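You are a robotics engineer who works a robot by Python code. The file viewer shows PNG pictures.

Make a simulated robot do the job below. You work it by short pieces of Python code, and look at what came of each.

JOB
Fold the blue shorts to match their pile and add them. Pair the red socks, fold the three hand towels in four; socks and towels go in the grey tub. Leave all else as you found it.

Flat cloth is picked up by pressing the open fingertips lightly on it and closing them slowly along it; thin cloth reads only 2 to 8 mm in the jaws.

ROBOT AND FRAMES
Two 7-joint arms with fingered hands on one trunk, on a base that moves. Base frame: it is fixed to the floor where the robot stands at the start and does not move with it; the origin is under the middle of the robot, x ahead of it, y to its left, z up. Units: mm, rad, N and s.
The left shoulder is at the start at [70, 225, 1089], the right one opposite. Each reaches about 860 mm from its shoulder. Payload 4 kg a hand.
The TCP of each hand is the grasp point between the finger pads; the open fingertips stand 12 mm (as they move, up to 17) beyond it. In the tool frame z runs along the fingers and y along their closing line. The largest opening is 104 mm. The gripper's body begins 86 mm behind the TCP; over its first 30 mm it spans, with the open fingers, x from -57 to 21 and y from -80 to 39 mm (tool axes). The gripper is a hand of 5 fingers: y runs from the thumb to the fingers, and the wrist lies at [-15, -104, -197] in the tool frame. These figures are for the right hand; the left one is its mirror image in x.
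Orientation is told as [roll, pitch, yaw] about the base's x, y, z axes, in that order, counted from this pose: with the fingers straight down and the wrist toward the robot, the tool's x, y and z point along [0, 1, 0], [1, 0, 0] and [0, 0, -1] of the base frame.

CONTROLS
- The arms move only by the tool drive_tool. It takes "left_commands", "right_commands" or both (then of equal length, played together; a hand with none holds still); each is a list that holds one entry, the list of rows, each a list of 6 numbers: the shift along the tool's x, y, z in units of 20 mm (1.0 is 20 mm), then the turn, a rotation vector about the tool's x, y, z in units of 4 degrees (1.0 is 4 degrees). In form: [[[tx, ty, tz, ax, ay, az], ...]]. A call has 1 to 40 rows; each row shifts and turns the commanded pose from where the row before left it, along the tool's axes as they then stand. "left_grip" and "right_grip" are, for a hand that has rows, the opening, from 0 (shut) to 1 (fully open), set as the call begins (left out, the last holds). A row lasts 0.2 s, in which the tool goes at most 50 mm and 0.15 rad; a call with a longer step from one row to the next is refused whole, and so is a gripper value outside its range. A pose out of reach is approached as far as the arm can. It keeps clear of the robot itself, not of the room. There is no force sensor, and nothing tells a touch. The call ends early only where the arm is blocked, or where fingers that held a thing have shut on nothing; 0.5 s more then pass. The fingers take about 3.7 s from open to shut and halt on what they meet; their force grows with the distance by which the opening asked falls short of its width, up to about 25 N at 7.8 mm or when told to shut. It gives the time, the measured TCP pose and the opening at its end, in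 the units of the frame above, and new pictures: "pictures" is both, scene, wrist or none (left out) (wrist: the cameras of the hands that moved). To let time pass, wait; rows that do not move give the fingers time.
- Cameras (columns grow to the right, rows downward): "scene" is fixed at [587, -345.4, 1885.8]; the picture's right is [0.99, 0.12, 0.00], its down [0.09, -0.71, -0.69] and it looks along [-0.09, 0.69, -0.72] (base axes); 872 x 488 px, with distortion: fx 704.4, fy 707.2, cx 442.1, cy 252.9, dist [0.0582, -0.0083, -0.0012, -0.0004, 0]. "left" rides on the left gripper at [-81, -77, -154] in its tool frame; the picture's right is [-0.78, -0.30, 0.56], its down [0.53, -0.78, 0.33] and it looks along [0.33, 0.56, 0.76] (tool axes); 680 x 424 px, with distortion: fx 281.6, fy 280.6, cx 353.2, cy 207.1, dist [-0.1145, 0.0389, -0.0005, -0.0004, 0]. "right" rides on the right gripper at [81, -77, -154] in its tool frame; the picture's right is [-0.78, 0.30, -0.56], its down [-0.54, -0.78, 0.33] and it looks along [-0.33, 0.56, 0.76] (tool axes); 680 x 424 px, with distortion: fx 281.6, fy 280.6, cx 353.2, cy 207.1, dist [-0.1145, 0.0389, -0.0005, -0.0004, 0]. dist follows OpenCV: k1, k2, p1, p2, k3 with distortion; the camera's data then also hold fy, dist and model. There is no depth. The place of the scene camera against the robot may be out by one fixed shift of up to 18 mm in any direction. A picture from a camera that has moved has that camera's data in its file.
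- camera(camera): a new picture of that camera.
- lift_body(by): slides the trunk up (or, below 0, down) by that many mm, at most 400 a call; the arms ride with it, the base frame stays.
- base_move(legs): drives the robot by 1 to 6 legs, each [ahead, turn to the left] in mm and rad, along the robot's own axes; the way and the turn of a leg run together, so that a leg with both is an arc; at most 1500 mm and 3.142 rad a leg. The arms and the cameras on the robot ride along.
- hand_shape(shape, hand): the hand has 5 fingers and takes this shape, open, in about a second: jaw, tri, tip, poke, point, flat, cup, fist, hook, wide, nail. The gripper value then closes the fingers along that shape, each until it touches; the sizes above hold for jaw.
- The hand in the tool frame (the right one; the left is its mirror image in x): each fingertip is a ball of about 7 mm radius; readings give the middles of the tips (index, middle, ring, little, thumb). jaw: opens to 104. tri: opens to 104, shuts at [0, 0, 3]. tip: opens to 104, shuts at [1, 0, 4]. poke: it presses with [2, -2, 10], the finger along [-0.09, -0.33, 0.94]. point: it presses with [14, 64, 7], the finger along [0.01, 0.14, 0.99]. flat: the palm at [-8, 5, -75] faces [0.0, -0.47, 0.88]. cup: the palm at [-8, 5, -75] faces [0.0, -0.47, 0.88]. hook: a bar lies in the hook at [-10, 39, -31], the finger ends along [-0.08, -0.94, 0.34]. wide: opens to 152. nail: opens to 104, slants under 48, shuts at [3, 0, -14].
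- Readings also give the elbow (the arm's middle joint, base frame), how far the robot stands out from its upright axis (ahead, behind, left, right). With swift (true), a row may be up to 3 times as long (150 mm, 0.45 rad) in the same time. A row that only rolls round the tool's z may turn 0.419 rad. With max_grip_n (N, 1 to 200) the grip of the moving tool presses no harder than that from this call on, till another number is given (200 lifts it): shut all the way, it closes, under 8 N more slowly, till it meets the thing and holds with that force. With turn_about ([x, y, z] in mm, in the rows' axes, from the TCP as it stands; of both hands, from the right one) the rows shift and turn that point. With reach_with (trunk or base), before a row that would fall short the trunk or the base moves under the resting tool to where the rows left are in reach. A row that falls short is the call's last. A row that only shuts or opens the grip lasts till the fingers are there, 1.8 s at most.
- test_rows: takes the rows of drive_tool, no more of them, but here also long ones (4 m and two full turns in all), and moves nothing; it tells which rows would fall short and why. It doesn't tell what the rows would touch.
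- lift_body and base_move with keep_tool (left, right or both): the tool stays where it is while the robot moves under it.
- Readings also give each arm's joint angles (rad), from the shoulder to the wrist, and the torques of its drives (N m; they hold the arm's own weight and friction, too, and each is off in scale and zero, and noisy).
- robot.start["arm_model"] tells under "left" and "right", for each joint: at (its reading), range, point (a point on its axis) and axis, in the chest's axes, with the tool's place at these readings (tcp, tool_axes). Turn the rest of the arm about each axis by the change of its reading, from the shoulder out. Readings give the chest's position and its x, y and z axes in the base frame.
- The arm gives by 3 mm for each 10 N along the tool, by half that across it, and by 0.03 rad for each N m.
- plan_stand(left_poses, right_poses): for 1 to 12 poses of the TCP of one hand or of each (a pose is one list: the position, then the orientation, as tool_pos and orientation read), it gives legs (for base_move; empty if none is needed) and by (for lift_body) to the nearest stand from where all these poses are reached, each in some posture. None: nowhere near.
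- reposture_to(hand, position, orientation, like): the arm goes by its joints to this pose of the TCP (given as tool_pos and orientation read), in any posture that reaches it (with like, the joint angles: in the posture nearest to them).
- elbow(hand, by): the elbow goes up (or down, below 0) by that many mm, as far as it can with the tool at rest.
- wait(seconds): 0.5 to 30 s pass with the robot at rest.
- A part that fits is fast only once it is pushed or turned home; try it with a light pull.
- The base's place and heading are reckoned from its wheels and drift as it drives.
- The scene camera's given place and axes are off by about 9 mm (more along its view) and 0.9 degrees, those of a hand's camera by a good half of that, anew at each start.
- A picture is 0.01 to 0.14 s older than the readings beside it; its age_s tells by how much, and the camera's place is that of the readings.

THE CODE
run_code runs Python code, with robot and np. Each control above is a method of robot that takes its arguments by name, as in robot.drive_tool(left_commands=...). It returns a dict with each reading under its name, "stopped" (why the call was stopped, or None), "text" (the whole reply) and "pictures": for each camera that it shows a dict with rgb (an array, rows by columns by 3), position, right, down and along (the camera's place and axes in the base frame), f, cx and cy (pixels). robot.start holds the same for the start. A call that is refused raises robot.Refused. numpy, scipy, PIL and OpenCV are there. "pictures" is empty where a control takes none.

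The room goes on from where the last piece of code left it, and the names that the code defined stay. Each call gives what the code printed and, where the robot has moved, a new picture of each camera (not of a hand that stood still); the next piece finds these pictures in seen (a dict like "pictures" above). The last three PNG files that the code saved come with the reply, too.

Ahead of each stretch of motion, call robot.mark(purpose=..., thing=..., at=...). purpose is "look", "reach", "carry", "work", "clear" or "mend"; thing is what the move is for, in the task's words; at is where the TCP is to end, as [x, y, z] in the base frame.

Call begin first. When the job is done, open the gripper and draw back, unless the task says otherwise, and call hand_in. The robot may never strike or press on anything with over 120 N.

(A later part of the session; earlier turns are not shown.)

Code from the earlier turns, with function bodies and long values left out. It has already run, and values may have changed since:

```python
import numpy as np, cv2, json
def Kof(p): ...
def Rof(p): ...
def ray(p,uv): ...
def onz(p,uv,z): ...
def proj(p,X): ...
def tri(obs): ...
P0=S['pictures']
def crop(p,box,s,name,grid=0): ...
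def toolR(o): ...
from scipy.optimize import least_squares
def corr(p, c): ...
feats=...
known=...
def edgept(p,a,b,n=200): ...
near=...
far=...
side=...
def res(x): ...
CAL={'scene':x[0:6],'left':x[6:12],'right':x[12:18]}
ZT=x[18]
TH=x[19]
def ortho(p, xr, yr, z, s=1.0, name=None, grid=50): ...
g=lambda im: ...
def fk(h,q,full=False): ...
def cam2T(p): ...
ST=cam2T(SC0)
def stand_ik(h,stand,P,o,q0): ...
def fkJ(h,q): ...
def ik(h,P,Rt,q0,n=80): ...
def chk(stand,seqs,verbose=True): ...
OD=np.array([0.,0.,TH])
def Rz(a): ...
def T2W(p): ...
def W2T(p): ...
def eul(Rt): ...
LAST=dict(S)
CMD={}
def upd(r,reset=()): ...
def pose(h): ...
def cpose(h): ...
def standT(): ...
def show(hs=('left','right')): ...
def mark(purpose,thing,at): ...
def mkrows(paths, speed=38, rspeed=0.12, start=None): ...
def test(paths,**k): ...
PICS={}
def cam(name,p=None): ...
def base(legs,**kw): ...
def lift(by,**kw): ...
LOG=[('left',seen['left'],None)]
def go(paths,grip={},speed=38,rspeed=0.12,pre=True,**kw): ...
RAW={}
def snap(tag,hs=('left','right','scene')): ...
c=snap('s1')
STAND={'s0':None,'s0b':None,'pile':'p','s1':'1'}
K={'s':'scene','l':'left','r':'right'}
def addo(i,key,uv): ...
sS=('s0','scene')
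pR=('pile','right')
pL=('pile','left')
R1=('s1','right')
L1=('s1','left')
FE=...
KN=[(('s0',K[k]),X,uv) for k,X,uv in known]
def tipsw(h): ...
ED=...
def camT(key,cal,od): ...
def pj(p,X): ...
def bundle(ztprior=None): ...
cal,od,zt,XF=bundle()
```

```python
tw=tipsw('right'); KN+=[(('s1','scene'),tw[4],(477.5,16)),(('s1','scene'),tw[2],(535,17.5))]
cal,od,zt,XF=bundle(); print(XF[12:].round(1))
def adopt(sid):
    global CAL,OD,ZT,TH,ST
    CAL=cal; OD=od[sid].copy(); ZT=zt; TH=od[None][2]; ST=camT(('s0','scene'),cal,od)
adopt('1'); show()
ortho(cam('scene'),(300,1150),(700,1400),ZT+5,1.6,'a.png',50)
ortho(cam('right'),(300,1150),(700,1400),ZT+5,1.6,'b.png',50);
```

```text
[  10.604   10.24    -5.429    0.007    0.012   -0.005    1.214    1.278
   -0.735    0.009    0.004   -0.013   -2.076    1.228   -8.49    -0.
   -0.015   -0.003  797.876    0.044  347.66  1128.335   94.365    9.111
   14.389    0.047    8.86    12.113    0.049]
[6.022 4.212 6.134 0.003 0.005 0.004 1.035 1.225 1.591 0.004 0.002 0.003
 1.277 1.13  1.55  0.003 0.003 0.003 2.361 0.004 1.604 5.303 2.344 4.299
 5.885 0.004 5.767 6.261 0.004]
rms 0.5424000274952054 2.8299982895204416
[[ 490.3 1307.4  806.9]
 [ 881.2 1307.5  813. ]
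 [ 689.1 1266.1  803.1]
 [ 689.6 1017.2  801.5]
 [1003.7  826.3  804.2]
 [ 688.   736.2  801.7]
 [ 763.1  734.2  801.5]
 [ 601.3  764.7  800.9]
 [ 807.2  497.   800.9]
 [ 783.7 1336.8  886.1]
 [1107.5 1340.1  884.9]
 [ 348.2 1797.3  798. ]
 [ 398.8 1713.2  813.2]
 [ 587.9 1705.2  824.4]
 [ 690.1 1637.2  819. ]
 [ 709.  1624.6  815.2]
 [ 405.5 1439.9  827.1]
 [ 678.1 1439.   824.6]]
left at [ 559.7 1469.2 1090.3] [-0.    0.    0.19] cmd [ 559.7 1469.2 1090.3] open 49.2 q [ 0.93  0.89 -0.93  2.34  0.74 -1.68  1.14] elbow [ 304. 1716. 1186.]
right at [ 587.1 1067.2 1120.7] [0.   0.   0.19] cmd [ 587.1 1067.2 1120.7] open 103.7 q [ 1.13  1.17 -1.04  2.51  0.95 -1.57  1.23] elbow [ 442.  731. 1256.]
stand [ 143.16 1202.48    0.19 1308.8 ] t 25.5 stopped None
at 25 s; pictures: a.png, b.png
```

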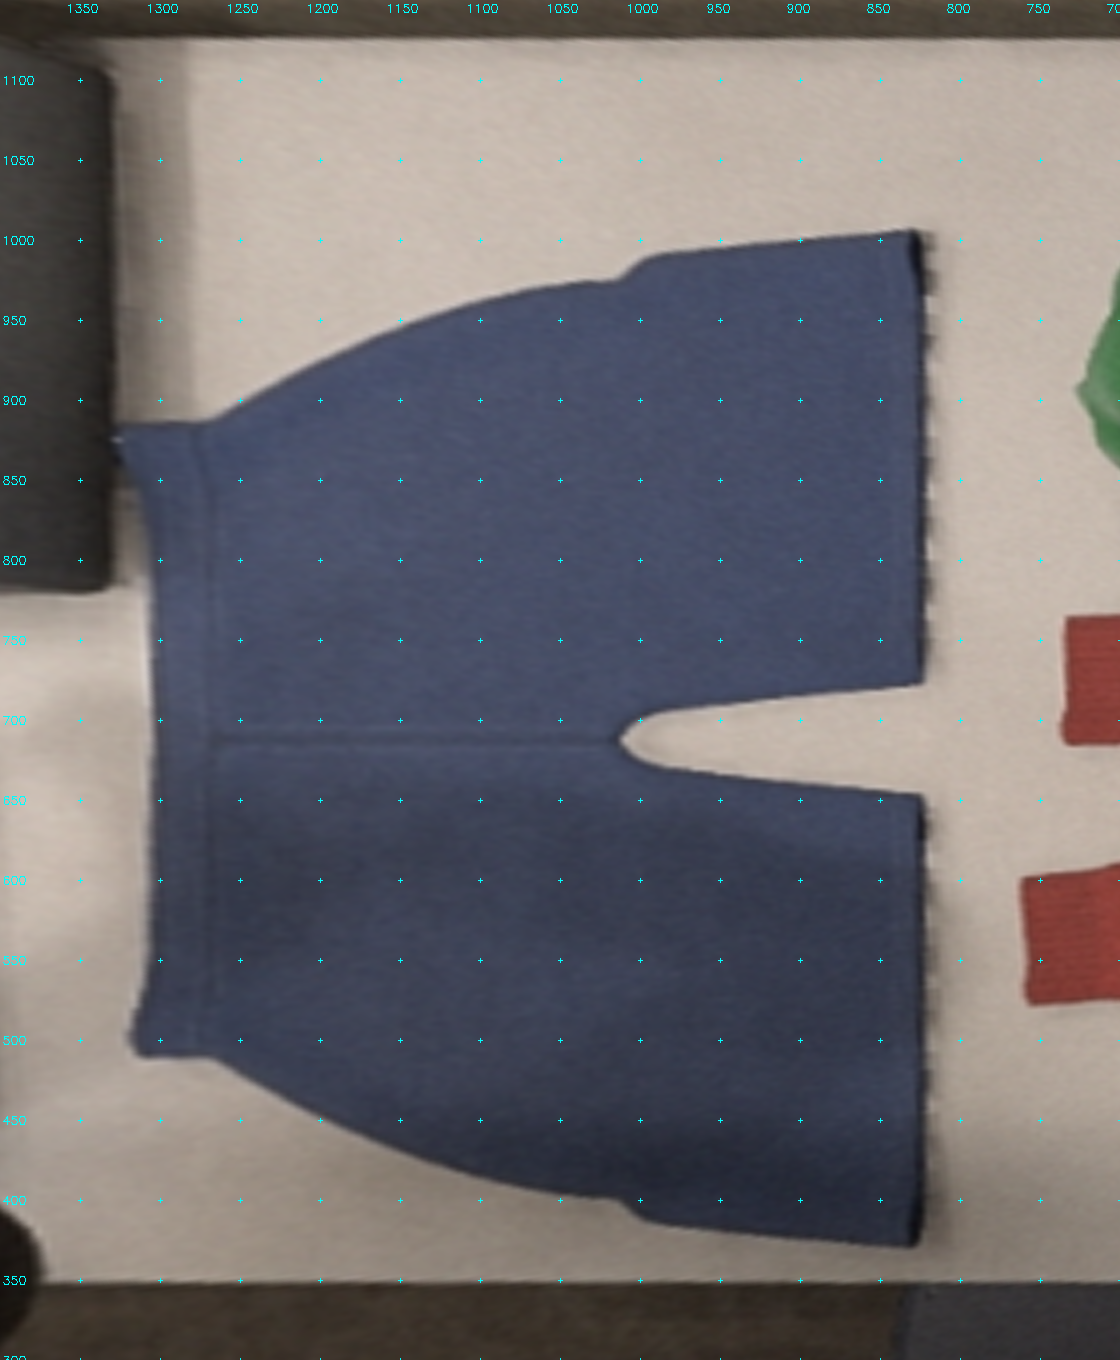

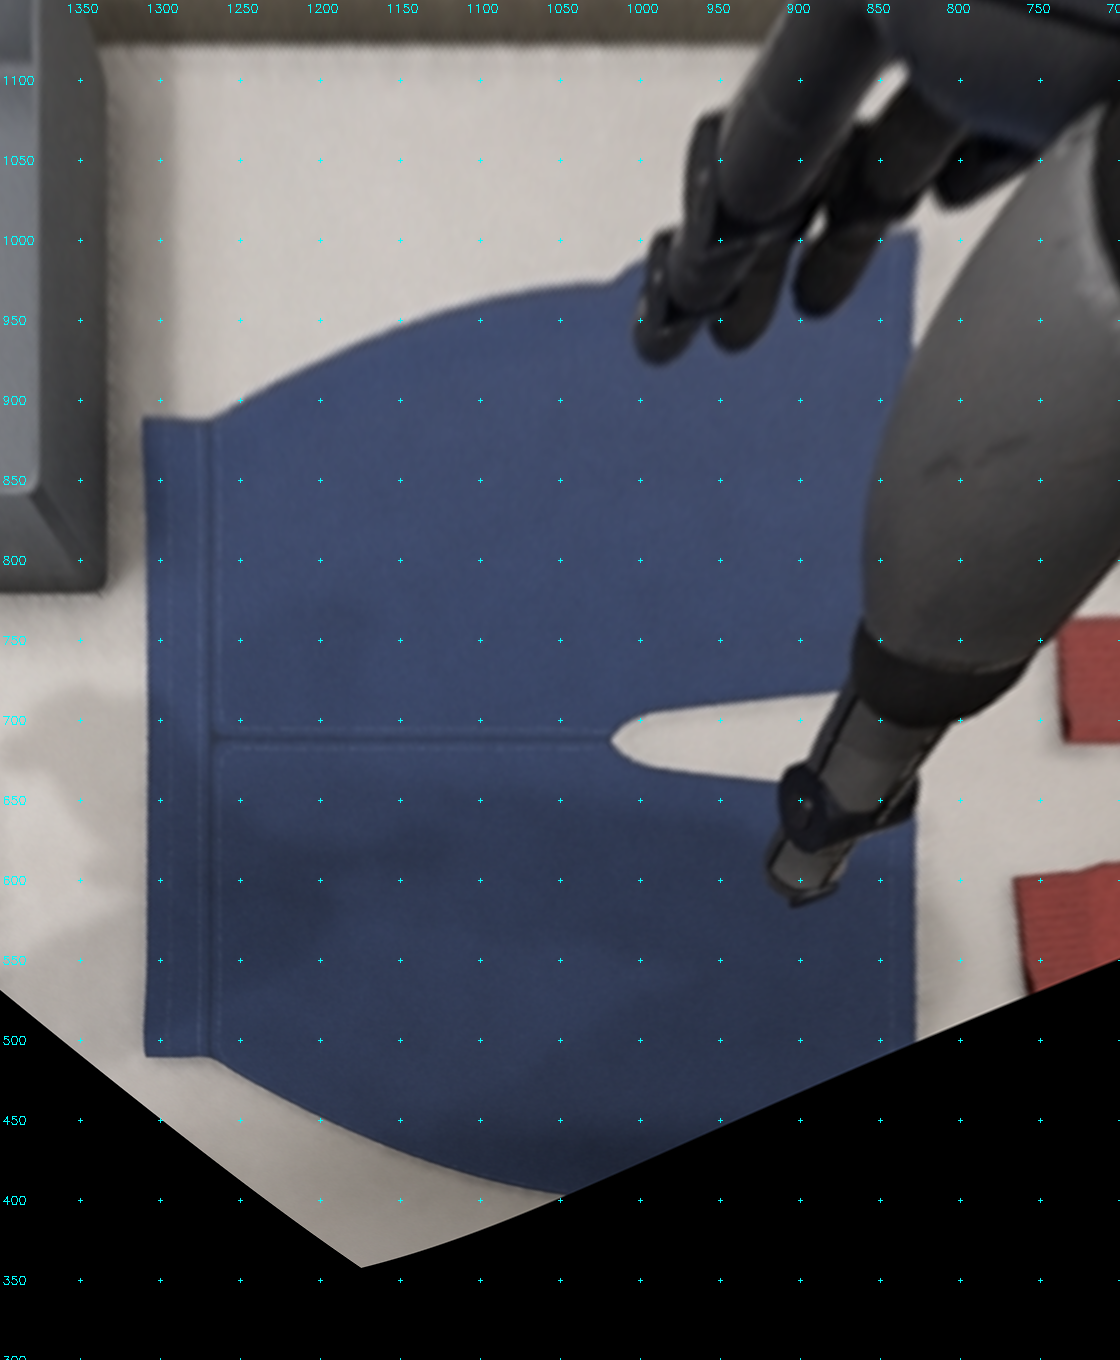

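```python
mark('reach','blue shorts',[413,865,809])
go({'left':[([545,1340,990],[0,0,0.05]),([527,1265,890],[0,0,0]),([527,1262,835],None,25),([527,1262,815],None,10),([527,1262,809],None,4)],
    'right':[([570,905,1000],[0,0,0.05]),([435,866,890],[0,0,0]),([413,865,835],None,25),([413,865,815],None,10),([413,865,809],None,4)]},grip={'left':48,'right':48})
show(); print(LAST['left_fingertips'],LAST['right_fingertips'],LAST['left_joint torques'],LAST['right_joint torques'])
```

```text
N 17 right hand would fall short: row 2 (row 2: joint 4 at its end (1 is at the shoulder); short by 44.0 mm and 0.035 rad; another posture of the arm reaches the last pose; with reach_with the robot looks for a place from which the rows are in reach)
left fingertips at the last pose, as now bent (base frame): [[509.0, 1295.0, 805.0], [508.0, 1312.0, 805.0], [508.0, 1328.0, 809.0], [509.0, 1344.0, 821.0], [443.0, 1298.0, 806.0]]
right fingertips at the last pose, as now bent (base frame): [[439.0, 907.0, 806.0], [441.0, 890.0, 805.0], [441.0, 873.0, 809.0], [440.0, 858.0, 828.0], [322.0, 895.0, 807.0]]
Traceback (most recent call last):
  File "code19", line 3, in <module>
    go({'left':[([545,1340,990],[0,0,0.05]),([527,1265,890],[0,0,0]),([527,1262,835],None,25),([527,1262,815],None,10),([527,1262,809],None,4)],
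    ~~^^^^^^^^^^^^^^^^^^^^^^^^^^^^^^^^^^^^^^^^^^^^^^^^^^^^^^^^^^^^^^^^^^^^^^^^^^^^^^^^^^^^^^^^^^^^^^^^^^^^^^^^^^^^^^^^^^^^^^^^^^^^^^^^^^^^^^^^^^
  File "code14", line 8, in go
    if 'every row is in reach' not in t: print('N',N,t); raise RuntimeError('would fall short; not moved')
                                                         ^^^^^^^^^^^^^^^^^^^^^^^^^^^^^^^^^^^^^^^^^^^^^^^^^
RuntimeError: would fall short; not moved
at 25 s; pictures: scene
```

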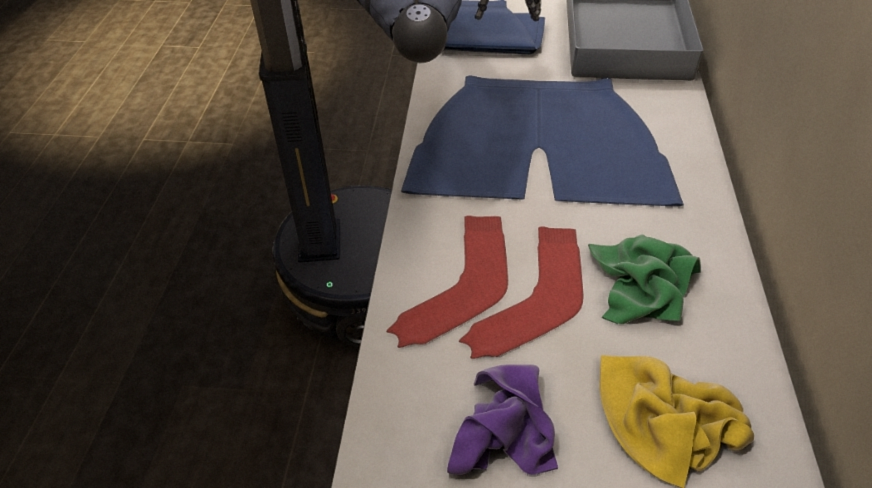

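```python
go({'left':[([555,1400,1040],[0,0,0.12]),([545,1330,970],[0,0,0.05]),([527,1265,890],[0,0,0]),([527,1262,835],None,25),([527,1262,815],None,10),([527,1262,809],None,4)],
    'right':[([615,990,1060],[0,0,0.12]),([560,890,970],[0,0,0.05]),([440,866,885],[0,0,0]),([413,865,835],None,25),([413,865,815],None,10),([413,865,809],None,4)]},grip={'left':48,'right':48})
show(); print(LAST['left_fingertips'],LAST['right_fingertips'],LAST['left_joint torques'],LAST['right_joint torques'])
```

```text
left at [ 528.3 1261.1  813.9] [-0.   -0.01  0.  ] cmd [ 527. 1262.  809.] open 48.3 q [ 0.58  0.36 -1.52  1.82 -0.04 -1.34  1.38] elbow [ 323. 1568. 1046.]
right at [414.1 865.  812.6] [ 0.   -0.01  0.  ] cmd [413. 865. 809.] open 48.1 q [ 0.48  1.5  -1.97  2.15 -0.72 -0.94  2.3 ] elbow [ 327.  678. 1268.]
stand [ 143.16 1202.48    0.19 1309.4 ] t 29.5 stopped None
[[-6.2, 30.6, 4.2], [11.6, 30.4, 3.4], [27.7, 31.9, -0.3], [43.9, 34.3, -12.3], [0.1, -31.8, 2.3]] [[7.0, 30.4, 4.1], [-11.1, 30.5, 4.1], [-27.4, 32.1, 0.1], [-42.1, 34.6, -12.7], [0.1, -31.9, 3.2]] [5.85, 0.24, 1.49, 3.12, 0.4, 0.15, -0.04] [-0.02, 8.96, -0.14, 4.01, 0.09, 0.44, -0.18]
at 29 s; pictures: scene, right, left
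```

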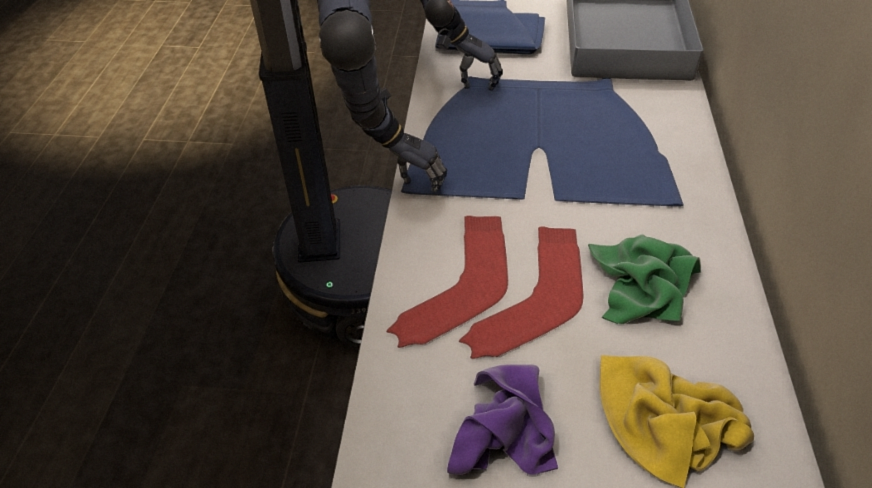

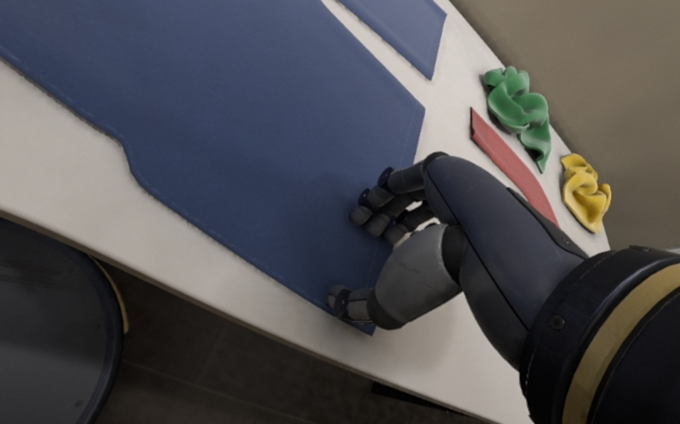

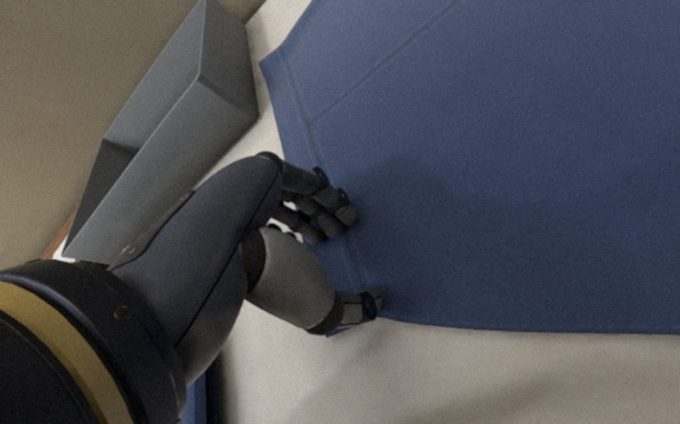

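```python
def raw(rowsT,grip={},**kw):
    # rowsT: hand -> list of table-frame shifts, one per row (no turn)
    a={}
    for h,ds in rowsT.items():
        P,Rm=CMD[h]; rr=[]
        for d in ds:
            dw=Rz(OD[2])@np.array(d,float); rr.append([float(z) for z in np.r_[Rm.T@dw/20,0,0,0]]); P=P+dw
        a[h+'_commands']=[rr]; CMD[h]=(P,Rm)
    a.update({h+'_grip':float(np.clip(g/104.,0,1)) for h,g in grip.items()})
    r=upd(robot.drive_tool(**a,**kw))
    if r['stopped'] or 'short' in r['text']: print(r['text'])
    return r
mark('work','blue shorts',[433,865,811])
raw({'left':[[2.2,0,2.5]]+[[2.2,0,0]]*8+[[0,0,0]]*3,'right':[[2.2,0,1.5]]+[[2.2,0,0]]*8+[[0,0,0]]*3},grip={'left':0,'right':0})
show(); print(LAST['left_fingertips'],LAST['right_fingertips'])
c=snap('g1'); crop(c['left'],(240,140,480,360),4,'a.png'); crop(c['right'],(240,140,480,360),4,'b.png')
```

```text
left at [ 547.  1260.1  814.7] [-0.   -0.01 -0.  ] cmd [ 546.8 1262.   811.5] open 0.0 q [ 0.61  0.34 -1.49  1.77  0.   -1.31  1.35] elbow [ 331. 1563. 1049.]
right at [433.6 865.9 813.3] [ 0. -0.  0.] cmd [432.8 865.  810.5] open 0.0 q [ 0.51  1.5  -1.94  2.14 -0.65 -0.89  2.26] elbow [ 328.  679. 1269.]
stand [ 143.16 1202.48    0.19 1309.1 ] t 32.4 stopped None
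[[-6.7, 3.2, 4.1], [10.4, 4.7, 4.0], [27.9, -0.5, 0.3], [43.1, 1.9, -11.7], [-0.7, -13.4, 4.2]] [[6.8, 2.3, 3.8], [-11.3, 3.9, 3.0], [-26.7, 0.1, 0.0], [-42.5, 1.7, -12.3], [-0.1, -11.7, 3.5]]
at 33 s; pictures: scene, right, left, a.png, b.png
```

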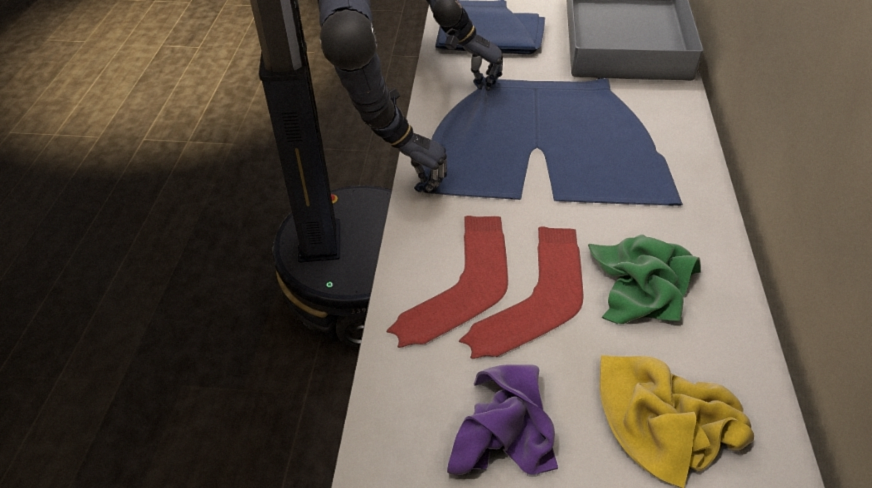

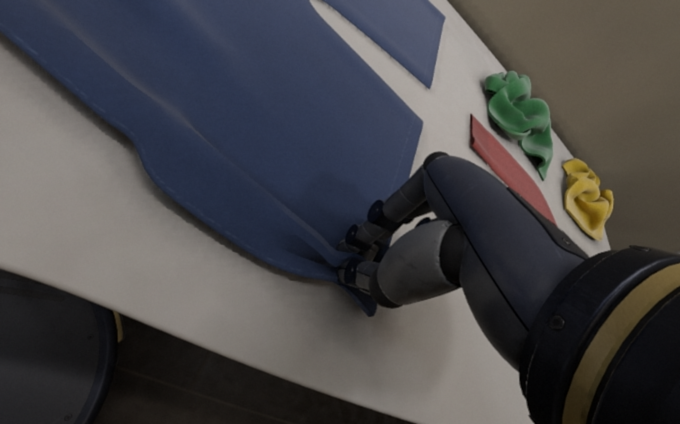

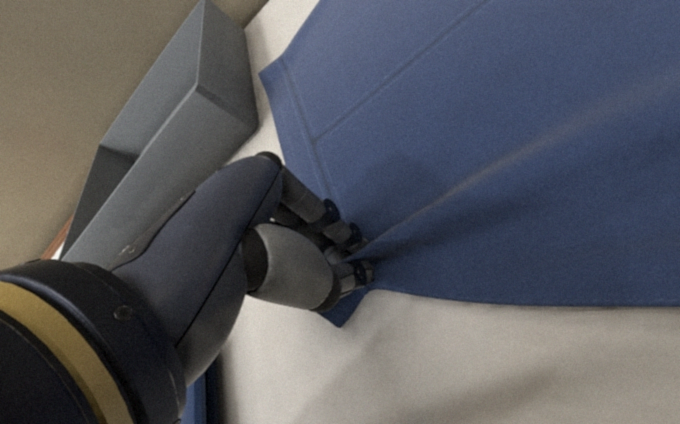

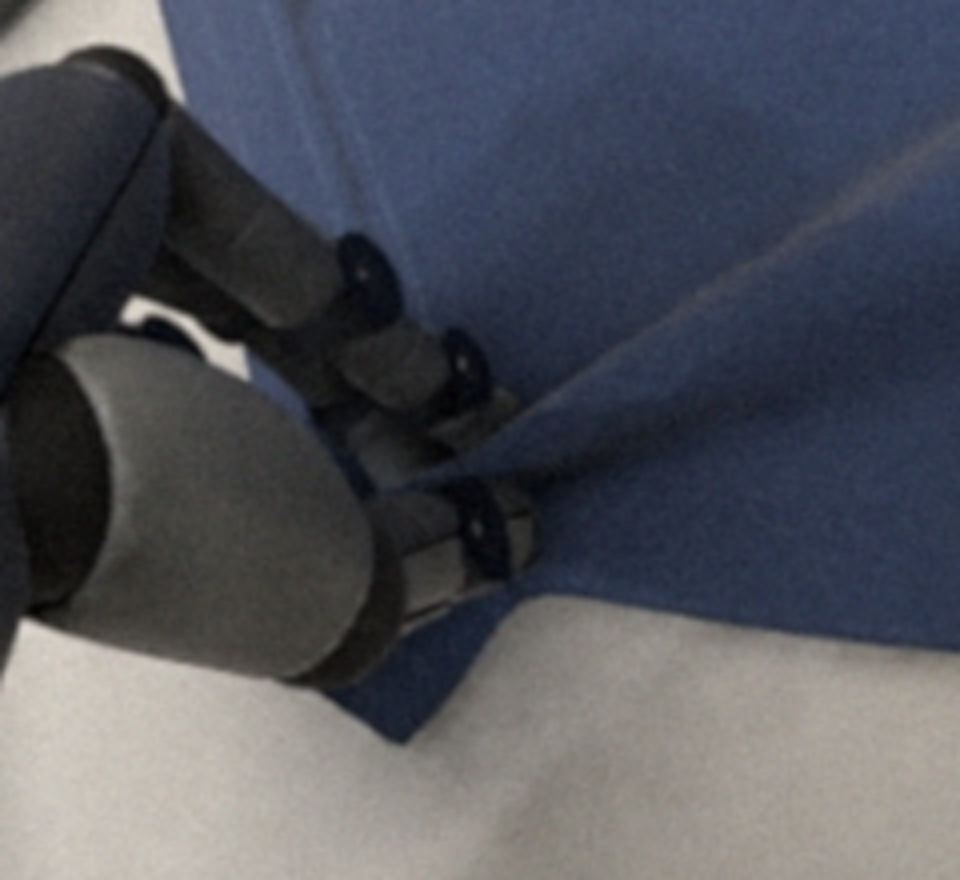

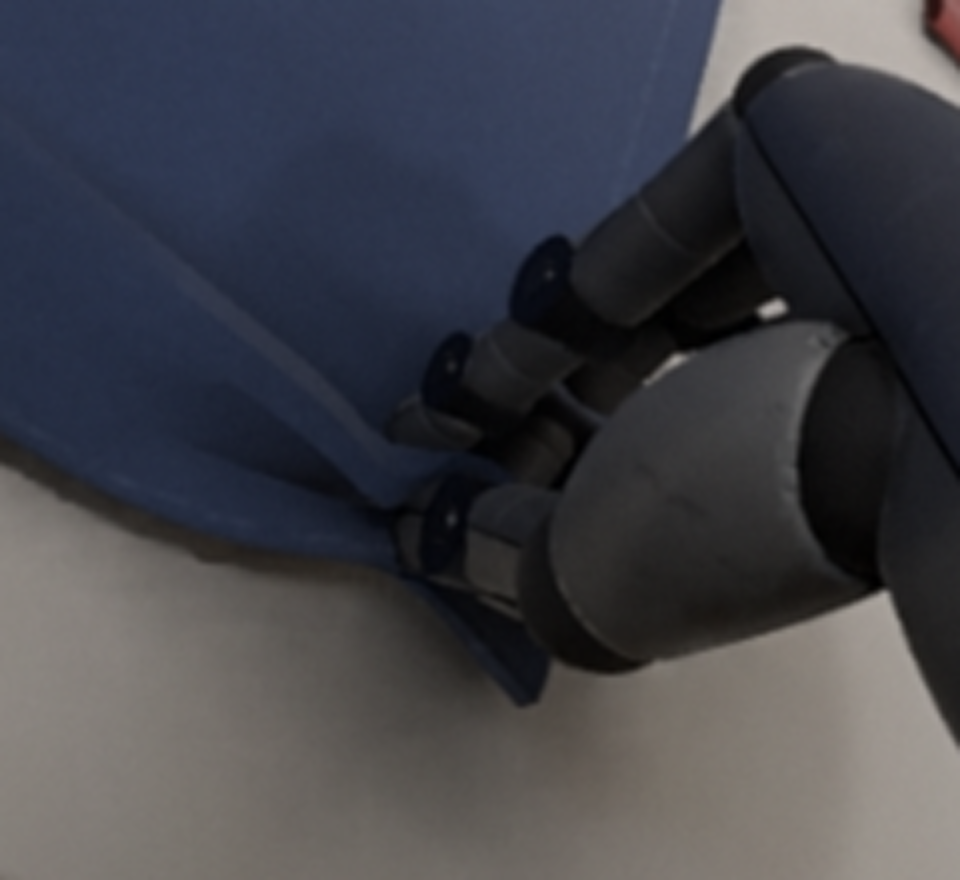

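```python
def se(phi,p=1.45):
    c,s=np.cos(phi),np.sin(phi); k=(abs(c)**p+abs(s)**p)**(-1/p); return c*k,s*k
U0=684
mark('work','blue shorts',[684,865,1052])
pl=[];pr=[]
for phi in np.radians([12,30,50,70,90]):
    c,s=se(phi); pl.append(([U0-137*c,1262,813+132*s],[0,0,0])); pr.append(([U0-251*c,865,813+242*s],[0,0,0]))
go({'left':pl,'right':pr},speed=24)
show()
```

```text
left at [ 684.9 1260.9  944.3] [-0. -0.  0.] cmd [ 684. 1262.  945.] open 0.0 q [ 0.91  0.21 -1.28  1.61  0.36 -1.38  1.09] elbow [ 416. 1540. 1114.]
right at [ 685.4  864.9 1054.6] [0. 0. 0.] cmd [ 684.  865. 1055.] open 0.0 q [ 0.75  1.59 -0.95  2.06  1.01 -0.91  0.87] elbow [ 329.  676. 1310.]
stand [ 143.16 1202.48    0.19 1308.8 ] t 37.0 stopped None
at 37 s; pictures: scene, right, left
```

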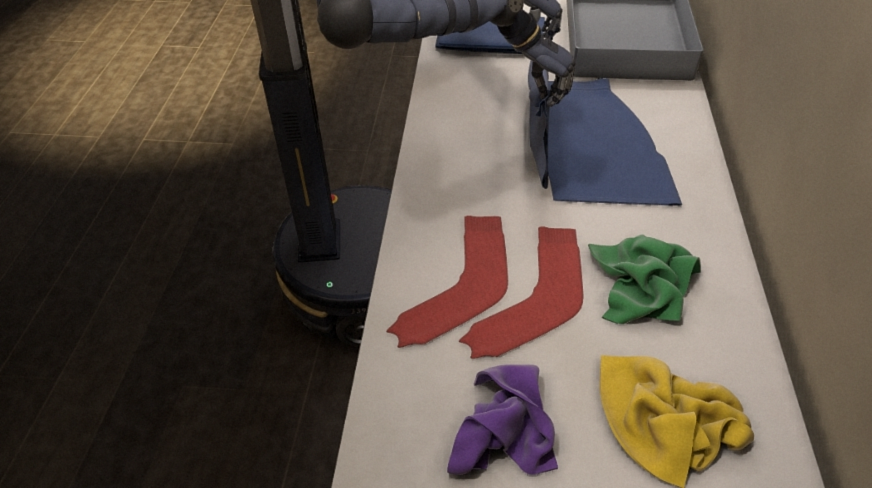

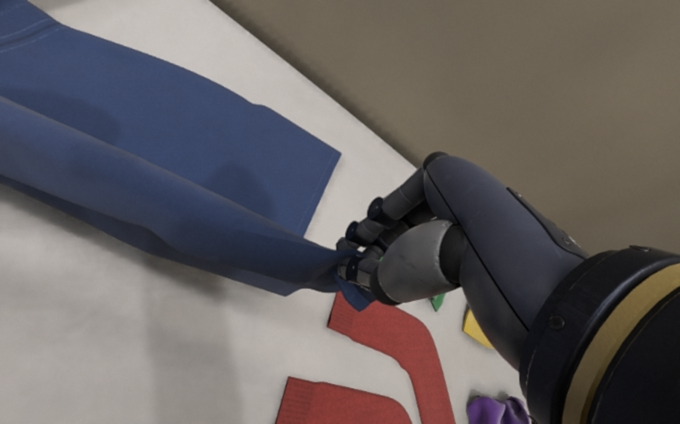

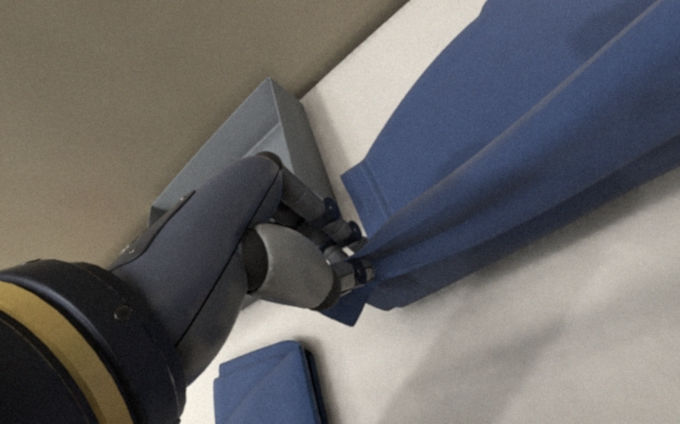

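```python
mark('work','blue shorts',[922,865,826])
lift(-150,keep_tool='both'); show()
pl=[];pr=[]
for phi,pt in zip(np.radians([110,130,150,168,177]),[.05,.1,.17,.22,.22]):
    c,s=se(phi); pl.append(([U0-128*c,1260,822+123*s],[0,pt,0])); pr.append(([U0-243*c,865,818+237*s],[0,pt,0]))
print(pl[-1],pr[-1])
go({'left':pl,'right':pr},speed=22)
show()
```

```text
left at [ 685.1 1260.5  945. ] [-0. -0.  0.] cmd [ 685.1 1260.5  945. ] open 0.0 q [ 1.13  0.18 -1.13  1.74  0.58 -1.67  1.04] elbow [ 456. 1539. 1031.]
right at [ 684.6  864.4 1054.4] [0. 0. 0.] cmd [ 684.6  864.4 1054.4] open 0.0 q [ 1.13  1.57 -0.82  2.04  1.31 -1.33  0.67] elbow [ 335.  677. 1167.]
stand [ 143.16 1202.48    0.19 1161.4 ] t 40.2 stopped None
([np.float64(810.7868963818637), 1260, np.float64(828.3850642252515)], [0, 0.22, 0]) ([np.float64(924.6969985999444), 865, np.float64(830.3029286291431)], [0, 0.22, 0])
left at [ 810.1 1260.1  827.9] [ 0.    0.22 -0.  ] cmd [ 810.8 1260.   828.4] open 0.0 q [ 1.27 -0.13 -1.32  0.69  0.9  -1.18  0.66] elbow [ 487. 1436. 1067.]
right at [925.6 864.  831.3] [-0.    0.22 -0.  ] cmd [924.7 865.  830.3] open 0.0 q [ 1.3   0.51 -0.86  0.24  1.02 -1.04 -0.15] elbow [ 565.  907. 1091.]
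stand [ 143.16 1202.48    0.19 1159.1 ] t 44.3 stopped None
at 44 s; pictures: scene, right, left
```

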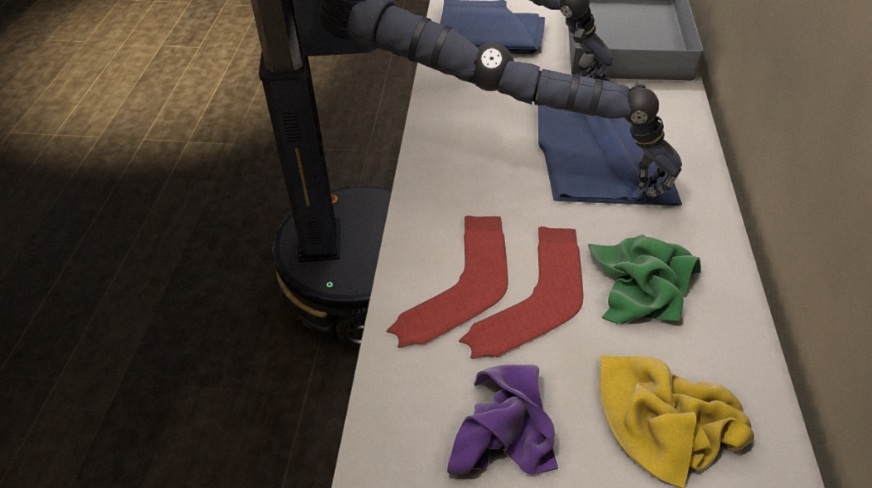

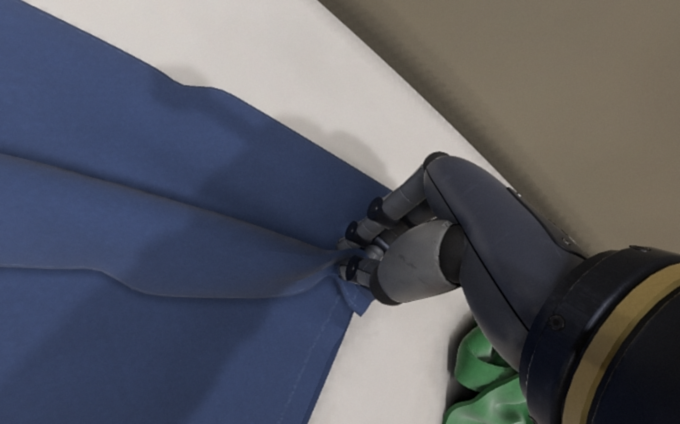

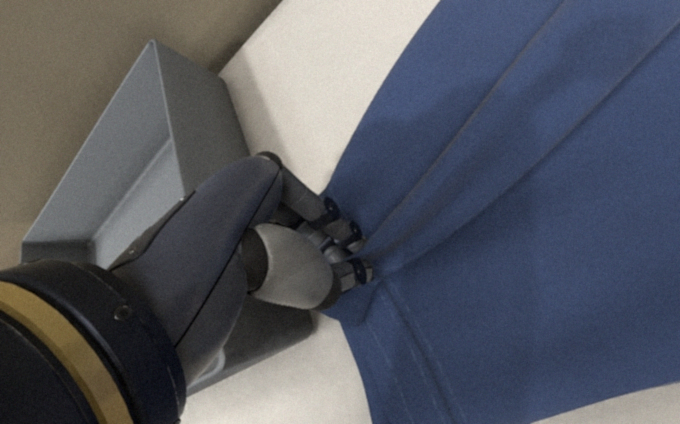

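```python
mark('clear','blue shorts',[995,865,880])
go({'left':[([830,1260,826],[0,.1,0],6),([880,1260,829],[0,-.15,0],8),([890,1255,850],[0,-.25,0],15),([850,1235,930],[0,-.2,0],35)],
    'right':[([945,865,826],[0,.05,0],6),([995,865,829],[0,-.2,0],8),([1008,865,850],[0,-.3,0],15),([950,865,930],[0,-.2,0],35)]},grip={'left':45,'right':45})
show()
c=snap('f1'); ortho(c['scene'],(600,1100),(750,1400),ZT+9,2,'a.png',50);
```

```text
left at [ 849.6 1235.9  929.3] [ 0.  -0.2  0. ] cmd [ 850. 1235.  930.] open 45.3 q [ 1.41 -0.02 -1.49  1.05  0.67 -1.06  1.07] elbow [ 493. 1476. 1108.]
right at [949.6 863.  929.7] [-0.   -0.21 -0.01] cmd [950. 865. 930.] open 44.4 q [ 1.09  0.86 -0.84  1.04  0.9  -0.88  0.29] elbow [ 502.  800. 1068.]
stand [ 143.16 1202.48    0.19 1159.1 ] t 47.7 stopped None
at 48 s; pictures: scene, right, left, a.png
```

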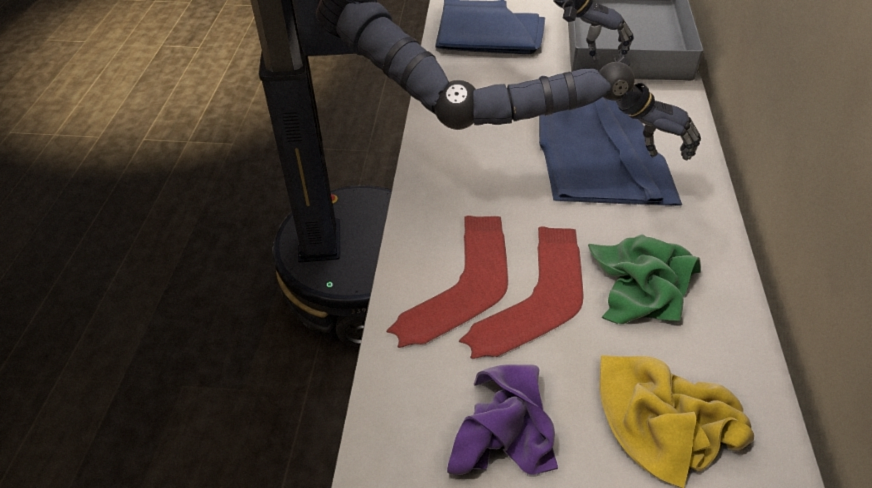

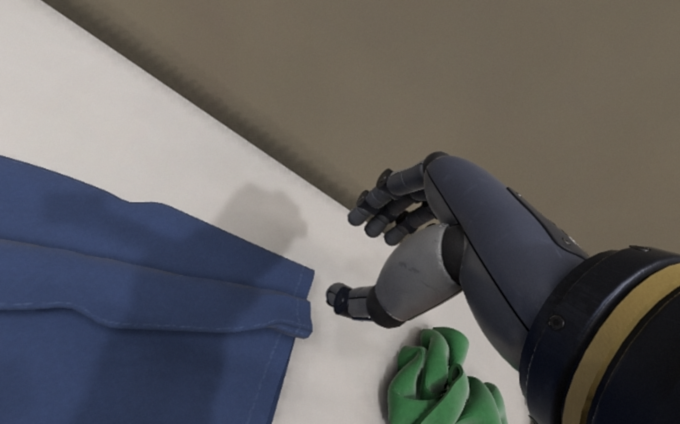

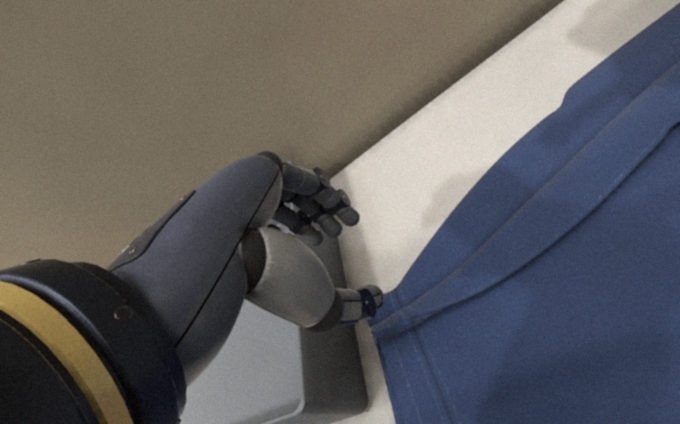

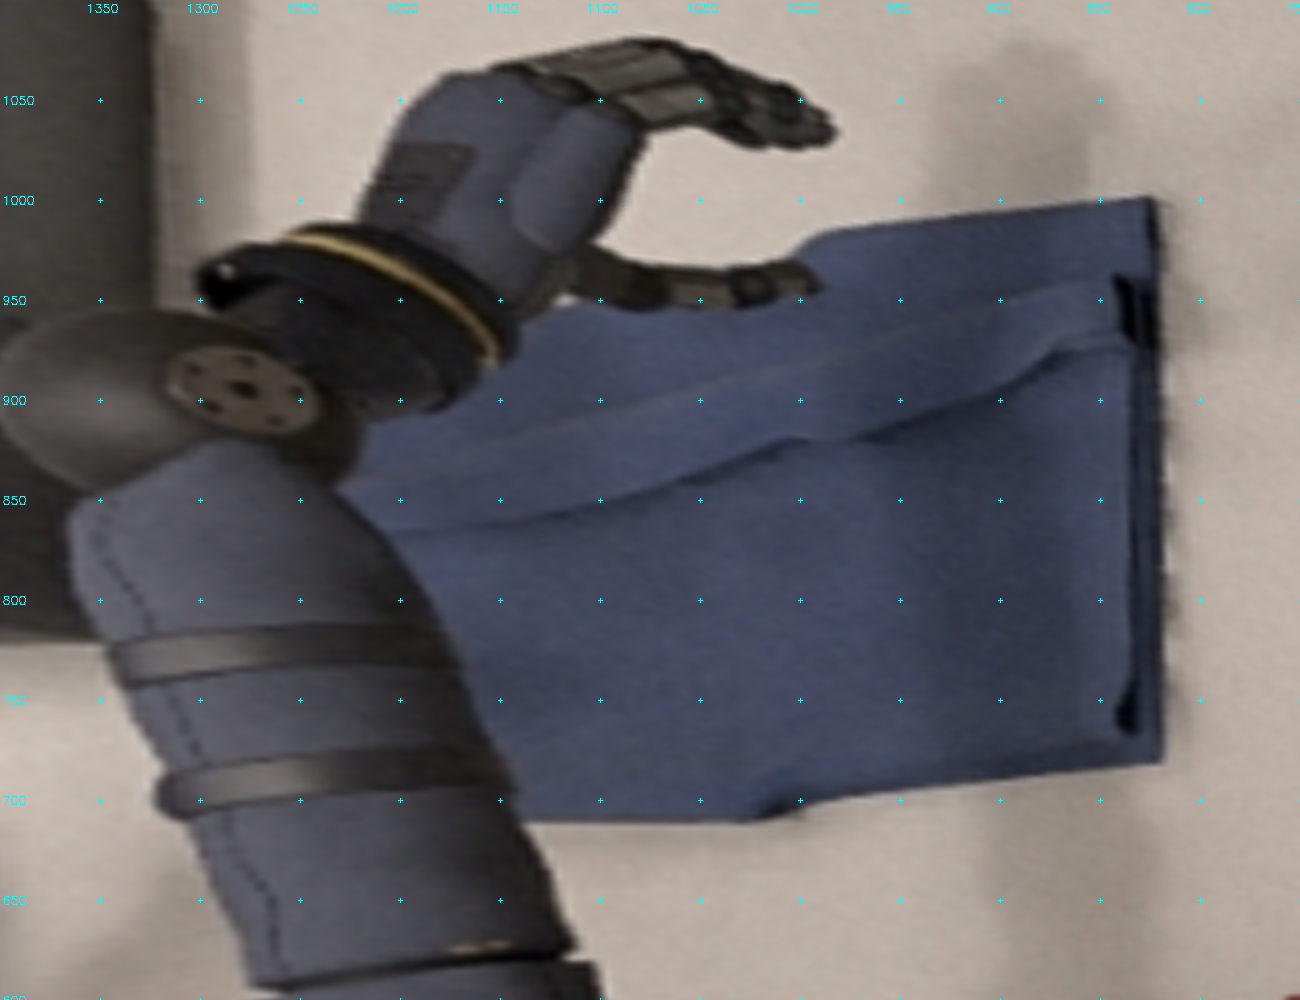

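```python
def gam(p,g=0.7):
    q=dict(p); q['rgb']=(255*(p['rgb']/255.)**g).astype(np.uint8); return q
def enh(p,lo=20,hi=150):
    q=dict(p); q['rgb']=np.clip((p['rgb'].astype(np.float32)-lo)*255/(hi-lo),0,255).astype(np.uint8); return q
ortho(enh(c['right']),(700,1050),(780,1250),ZT+14,2.6,'a.png',25)
ortho(enh(c['left']),(700,1050),(880,1350),ZT+14,2.6,'b.png',25)
crop(enh(c['scene']),(530,120,700,220),8,'c.png')
print('torso bottom',[onz(c['scene'],(372,53),z).round() for z in(850,900,950,1000)])
```

```text
torso bottom [array([ 230., 1335.,  850.]), array([ 247., 1252.,  900.]), array([ 264., 1169.,  950.]), array([ 281., 1086., 1000.])]
at 48 s; pictures: a.png, b.png, c.png
```

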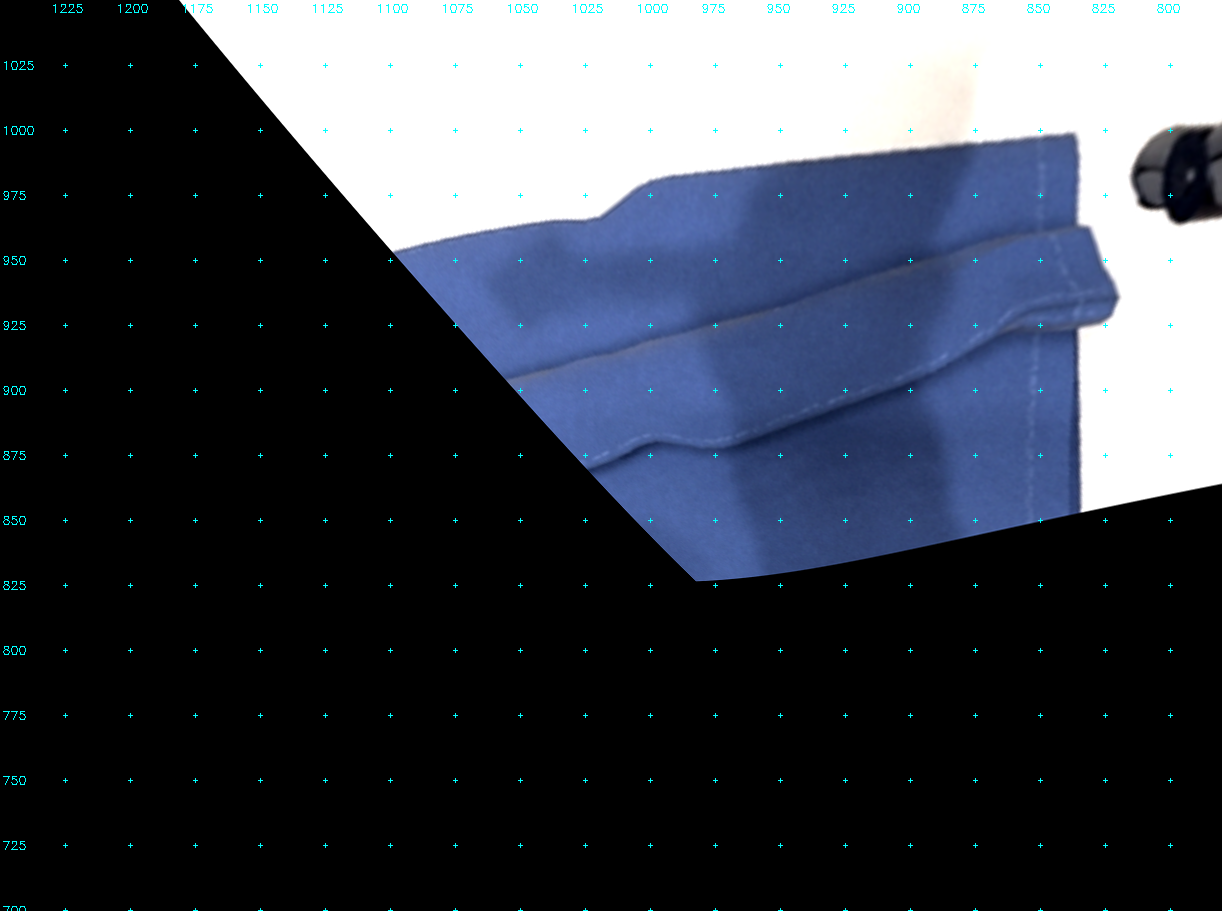

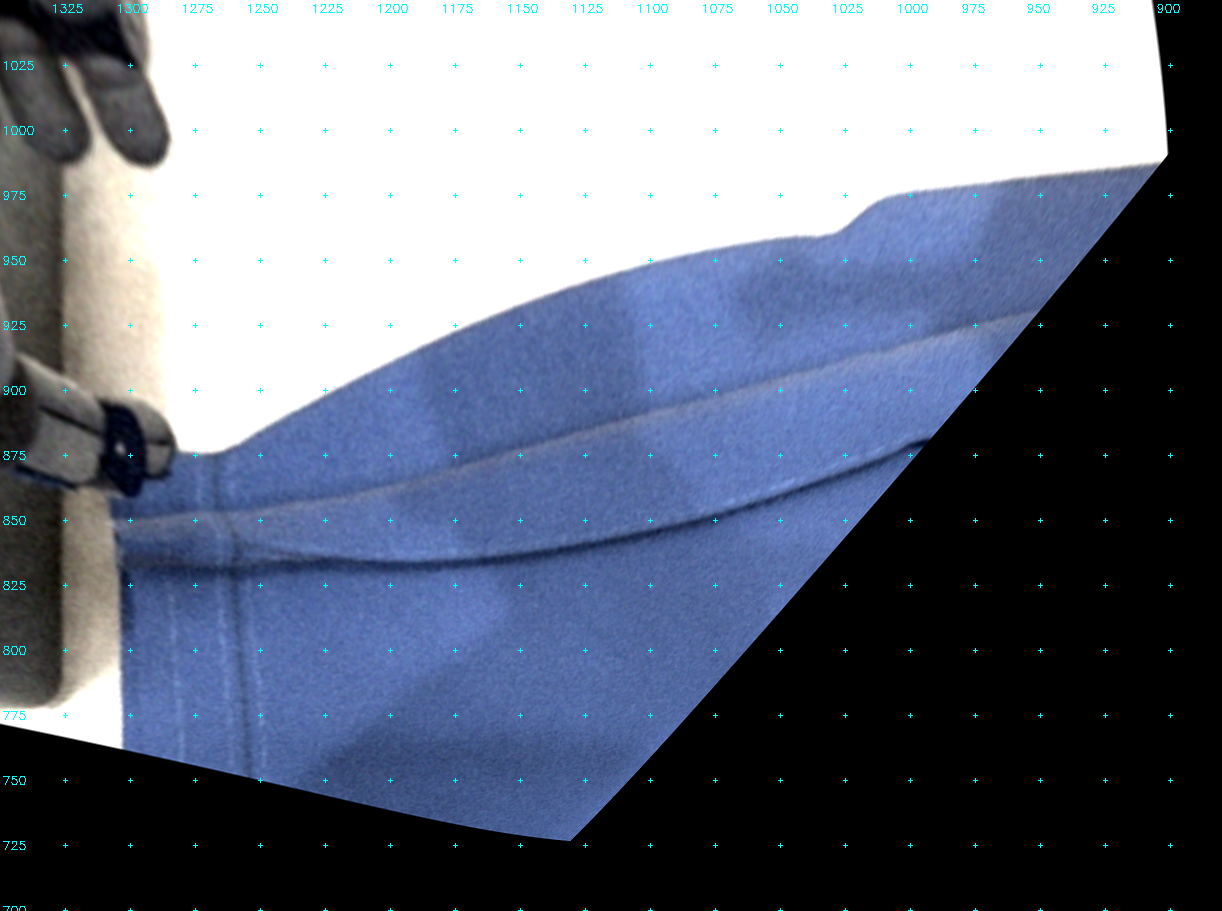

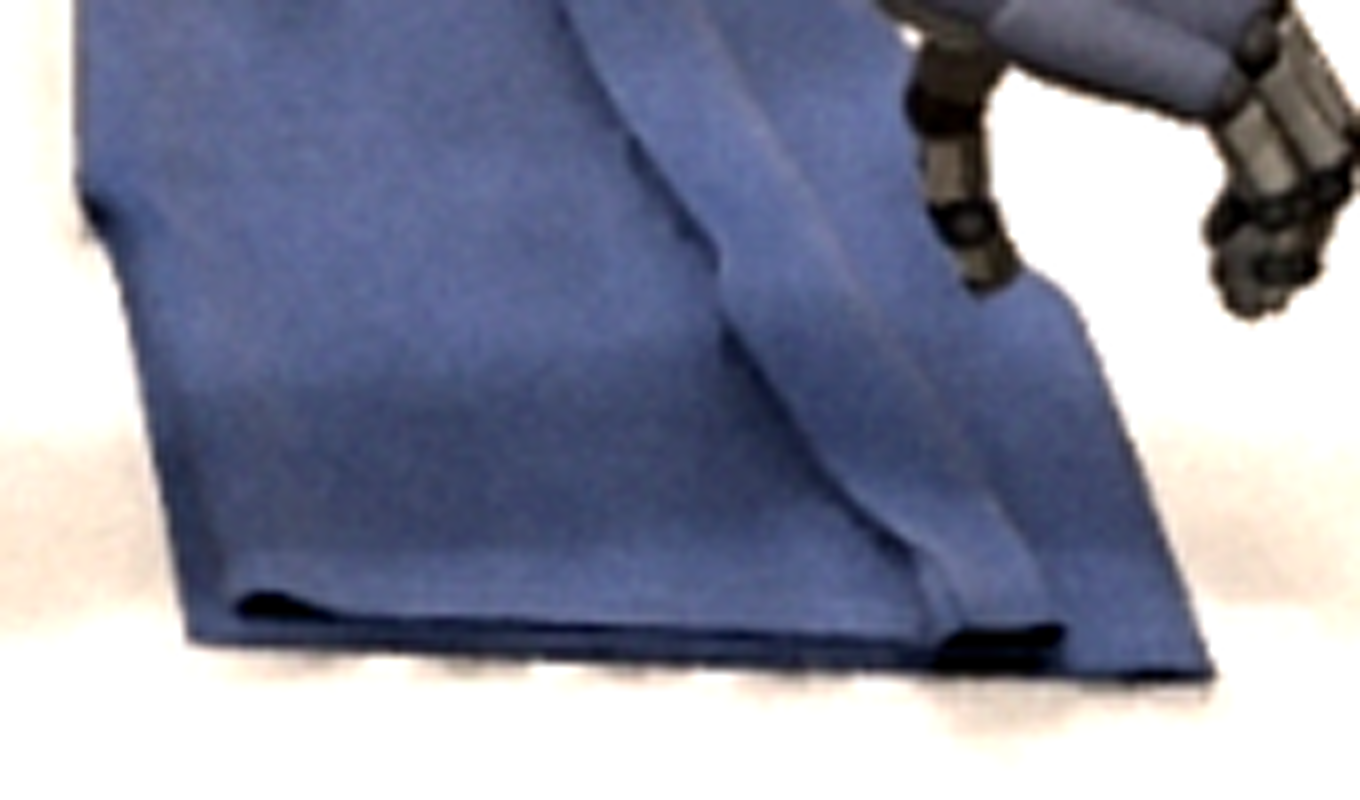

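```python
mark('mend','blue shorts',[700,1150,880])
def shape(h,s):
    r=upd(robot.hand_shape(shape=s,hand=h)); 
    if r['stopped']: print(r['text'])
go({'left':[([715,1165,880],[0,0.1,-0.15])],'right':[([780,925,880],[0,0.1,0.15])]})
shape('left','flat'); shape('right','flat')
def tipsT(h,cmd=False):
    P,Rm=(CMD[h] if cmd else (np.array(LAST[h+'_tool_pos']),toolR(LAST[h+'_orientation'])))
    return np.array([W2T(P+Rm@t) for t in np.array(LAST[h+'_fingertips'])])
show(); print(LAST['left_fingertips']); print(tipsT('left')); print(tipsT('right'))
```

```text
left at [ 714.1 1166.   878.9] [ 0.    0.1  -0.15] cmd [ 715. 1165.  880.] open 0.0 q [ 1.34 -0.04 -1.5   1.32  0.86 -1.31  1.06] elbow [ 490. 1468. 1085.]
right at [780.6 924.1 879.7] [-0.    0.1   0.14] cmd [780. 925. 880.] open 95.9 q [ 0.88  1.13 -0.88  1.66  1.03 -1.16  0.51] elbow [ 434.  736. 1070.]
stand [ 143.16 1202.48    0.19 1159.4 ] t 51.4 stopped None
[[-11.4, 96.1, -23.6], [10.9, 105.9, -20.1], [33.2, 98.0, -23.9], [55.0, 76.9, -35.6], [-40.7, 57.3, -46.6]]
[[ 809.25 1139.94  892.46]
 [ 821.89 1160.59  888.04]
 [ 817.85 1183.75  892.7 ]
 [ 801.56 1208.23  906.57]
 [ 769.02 1116.33  919.24]]
[[871.38 947.93 891.11]
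 [886.18 929.34 886.45]
 [876.18 905.78 887.7 ]
 [859.79 881.93 902.83]
 [833.18 976.14 920.29]]
at 51 s; pictures: scene, right, left
```

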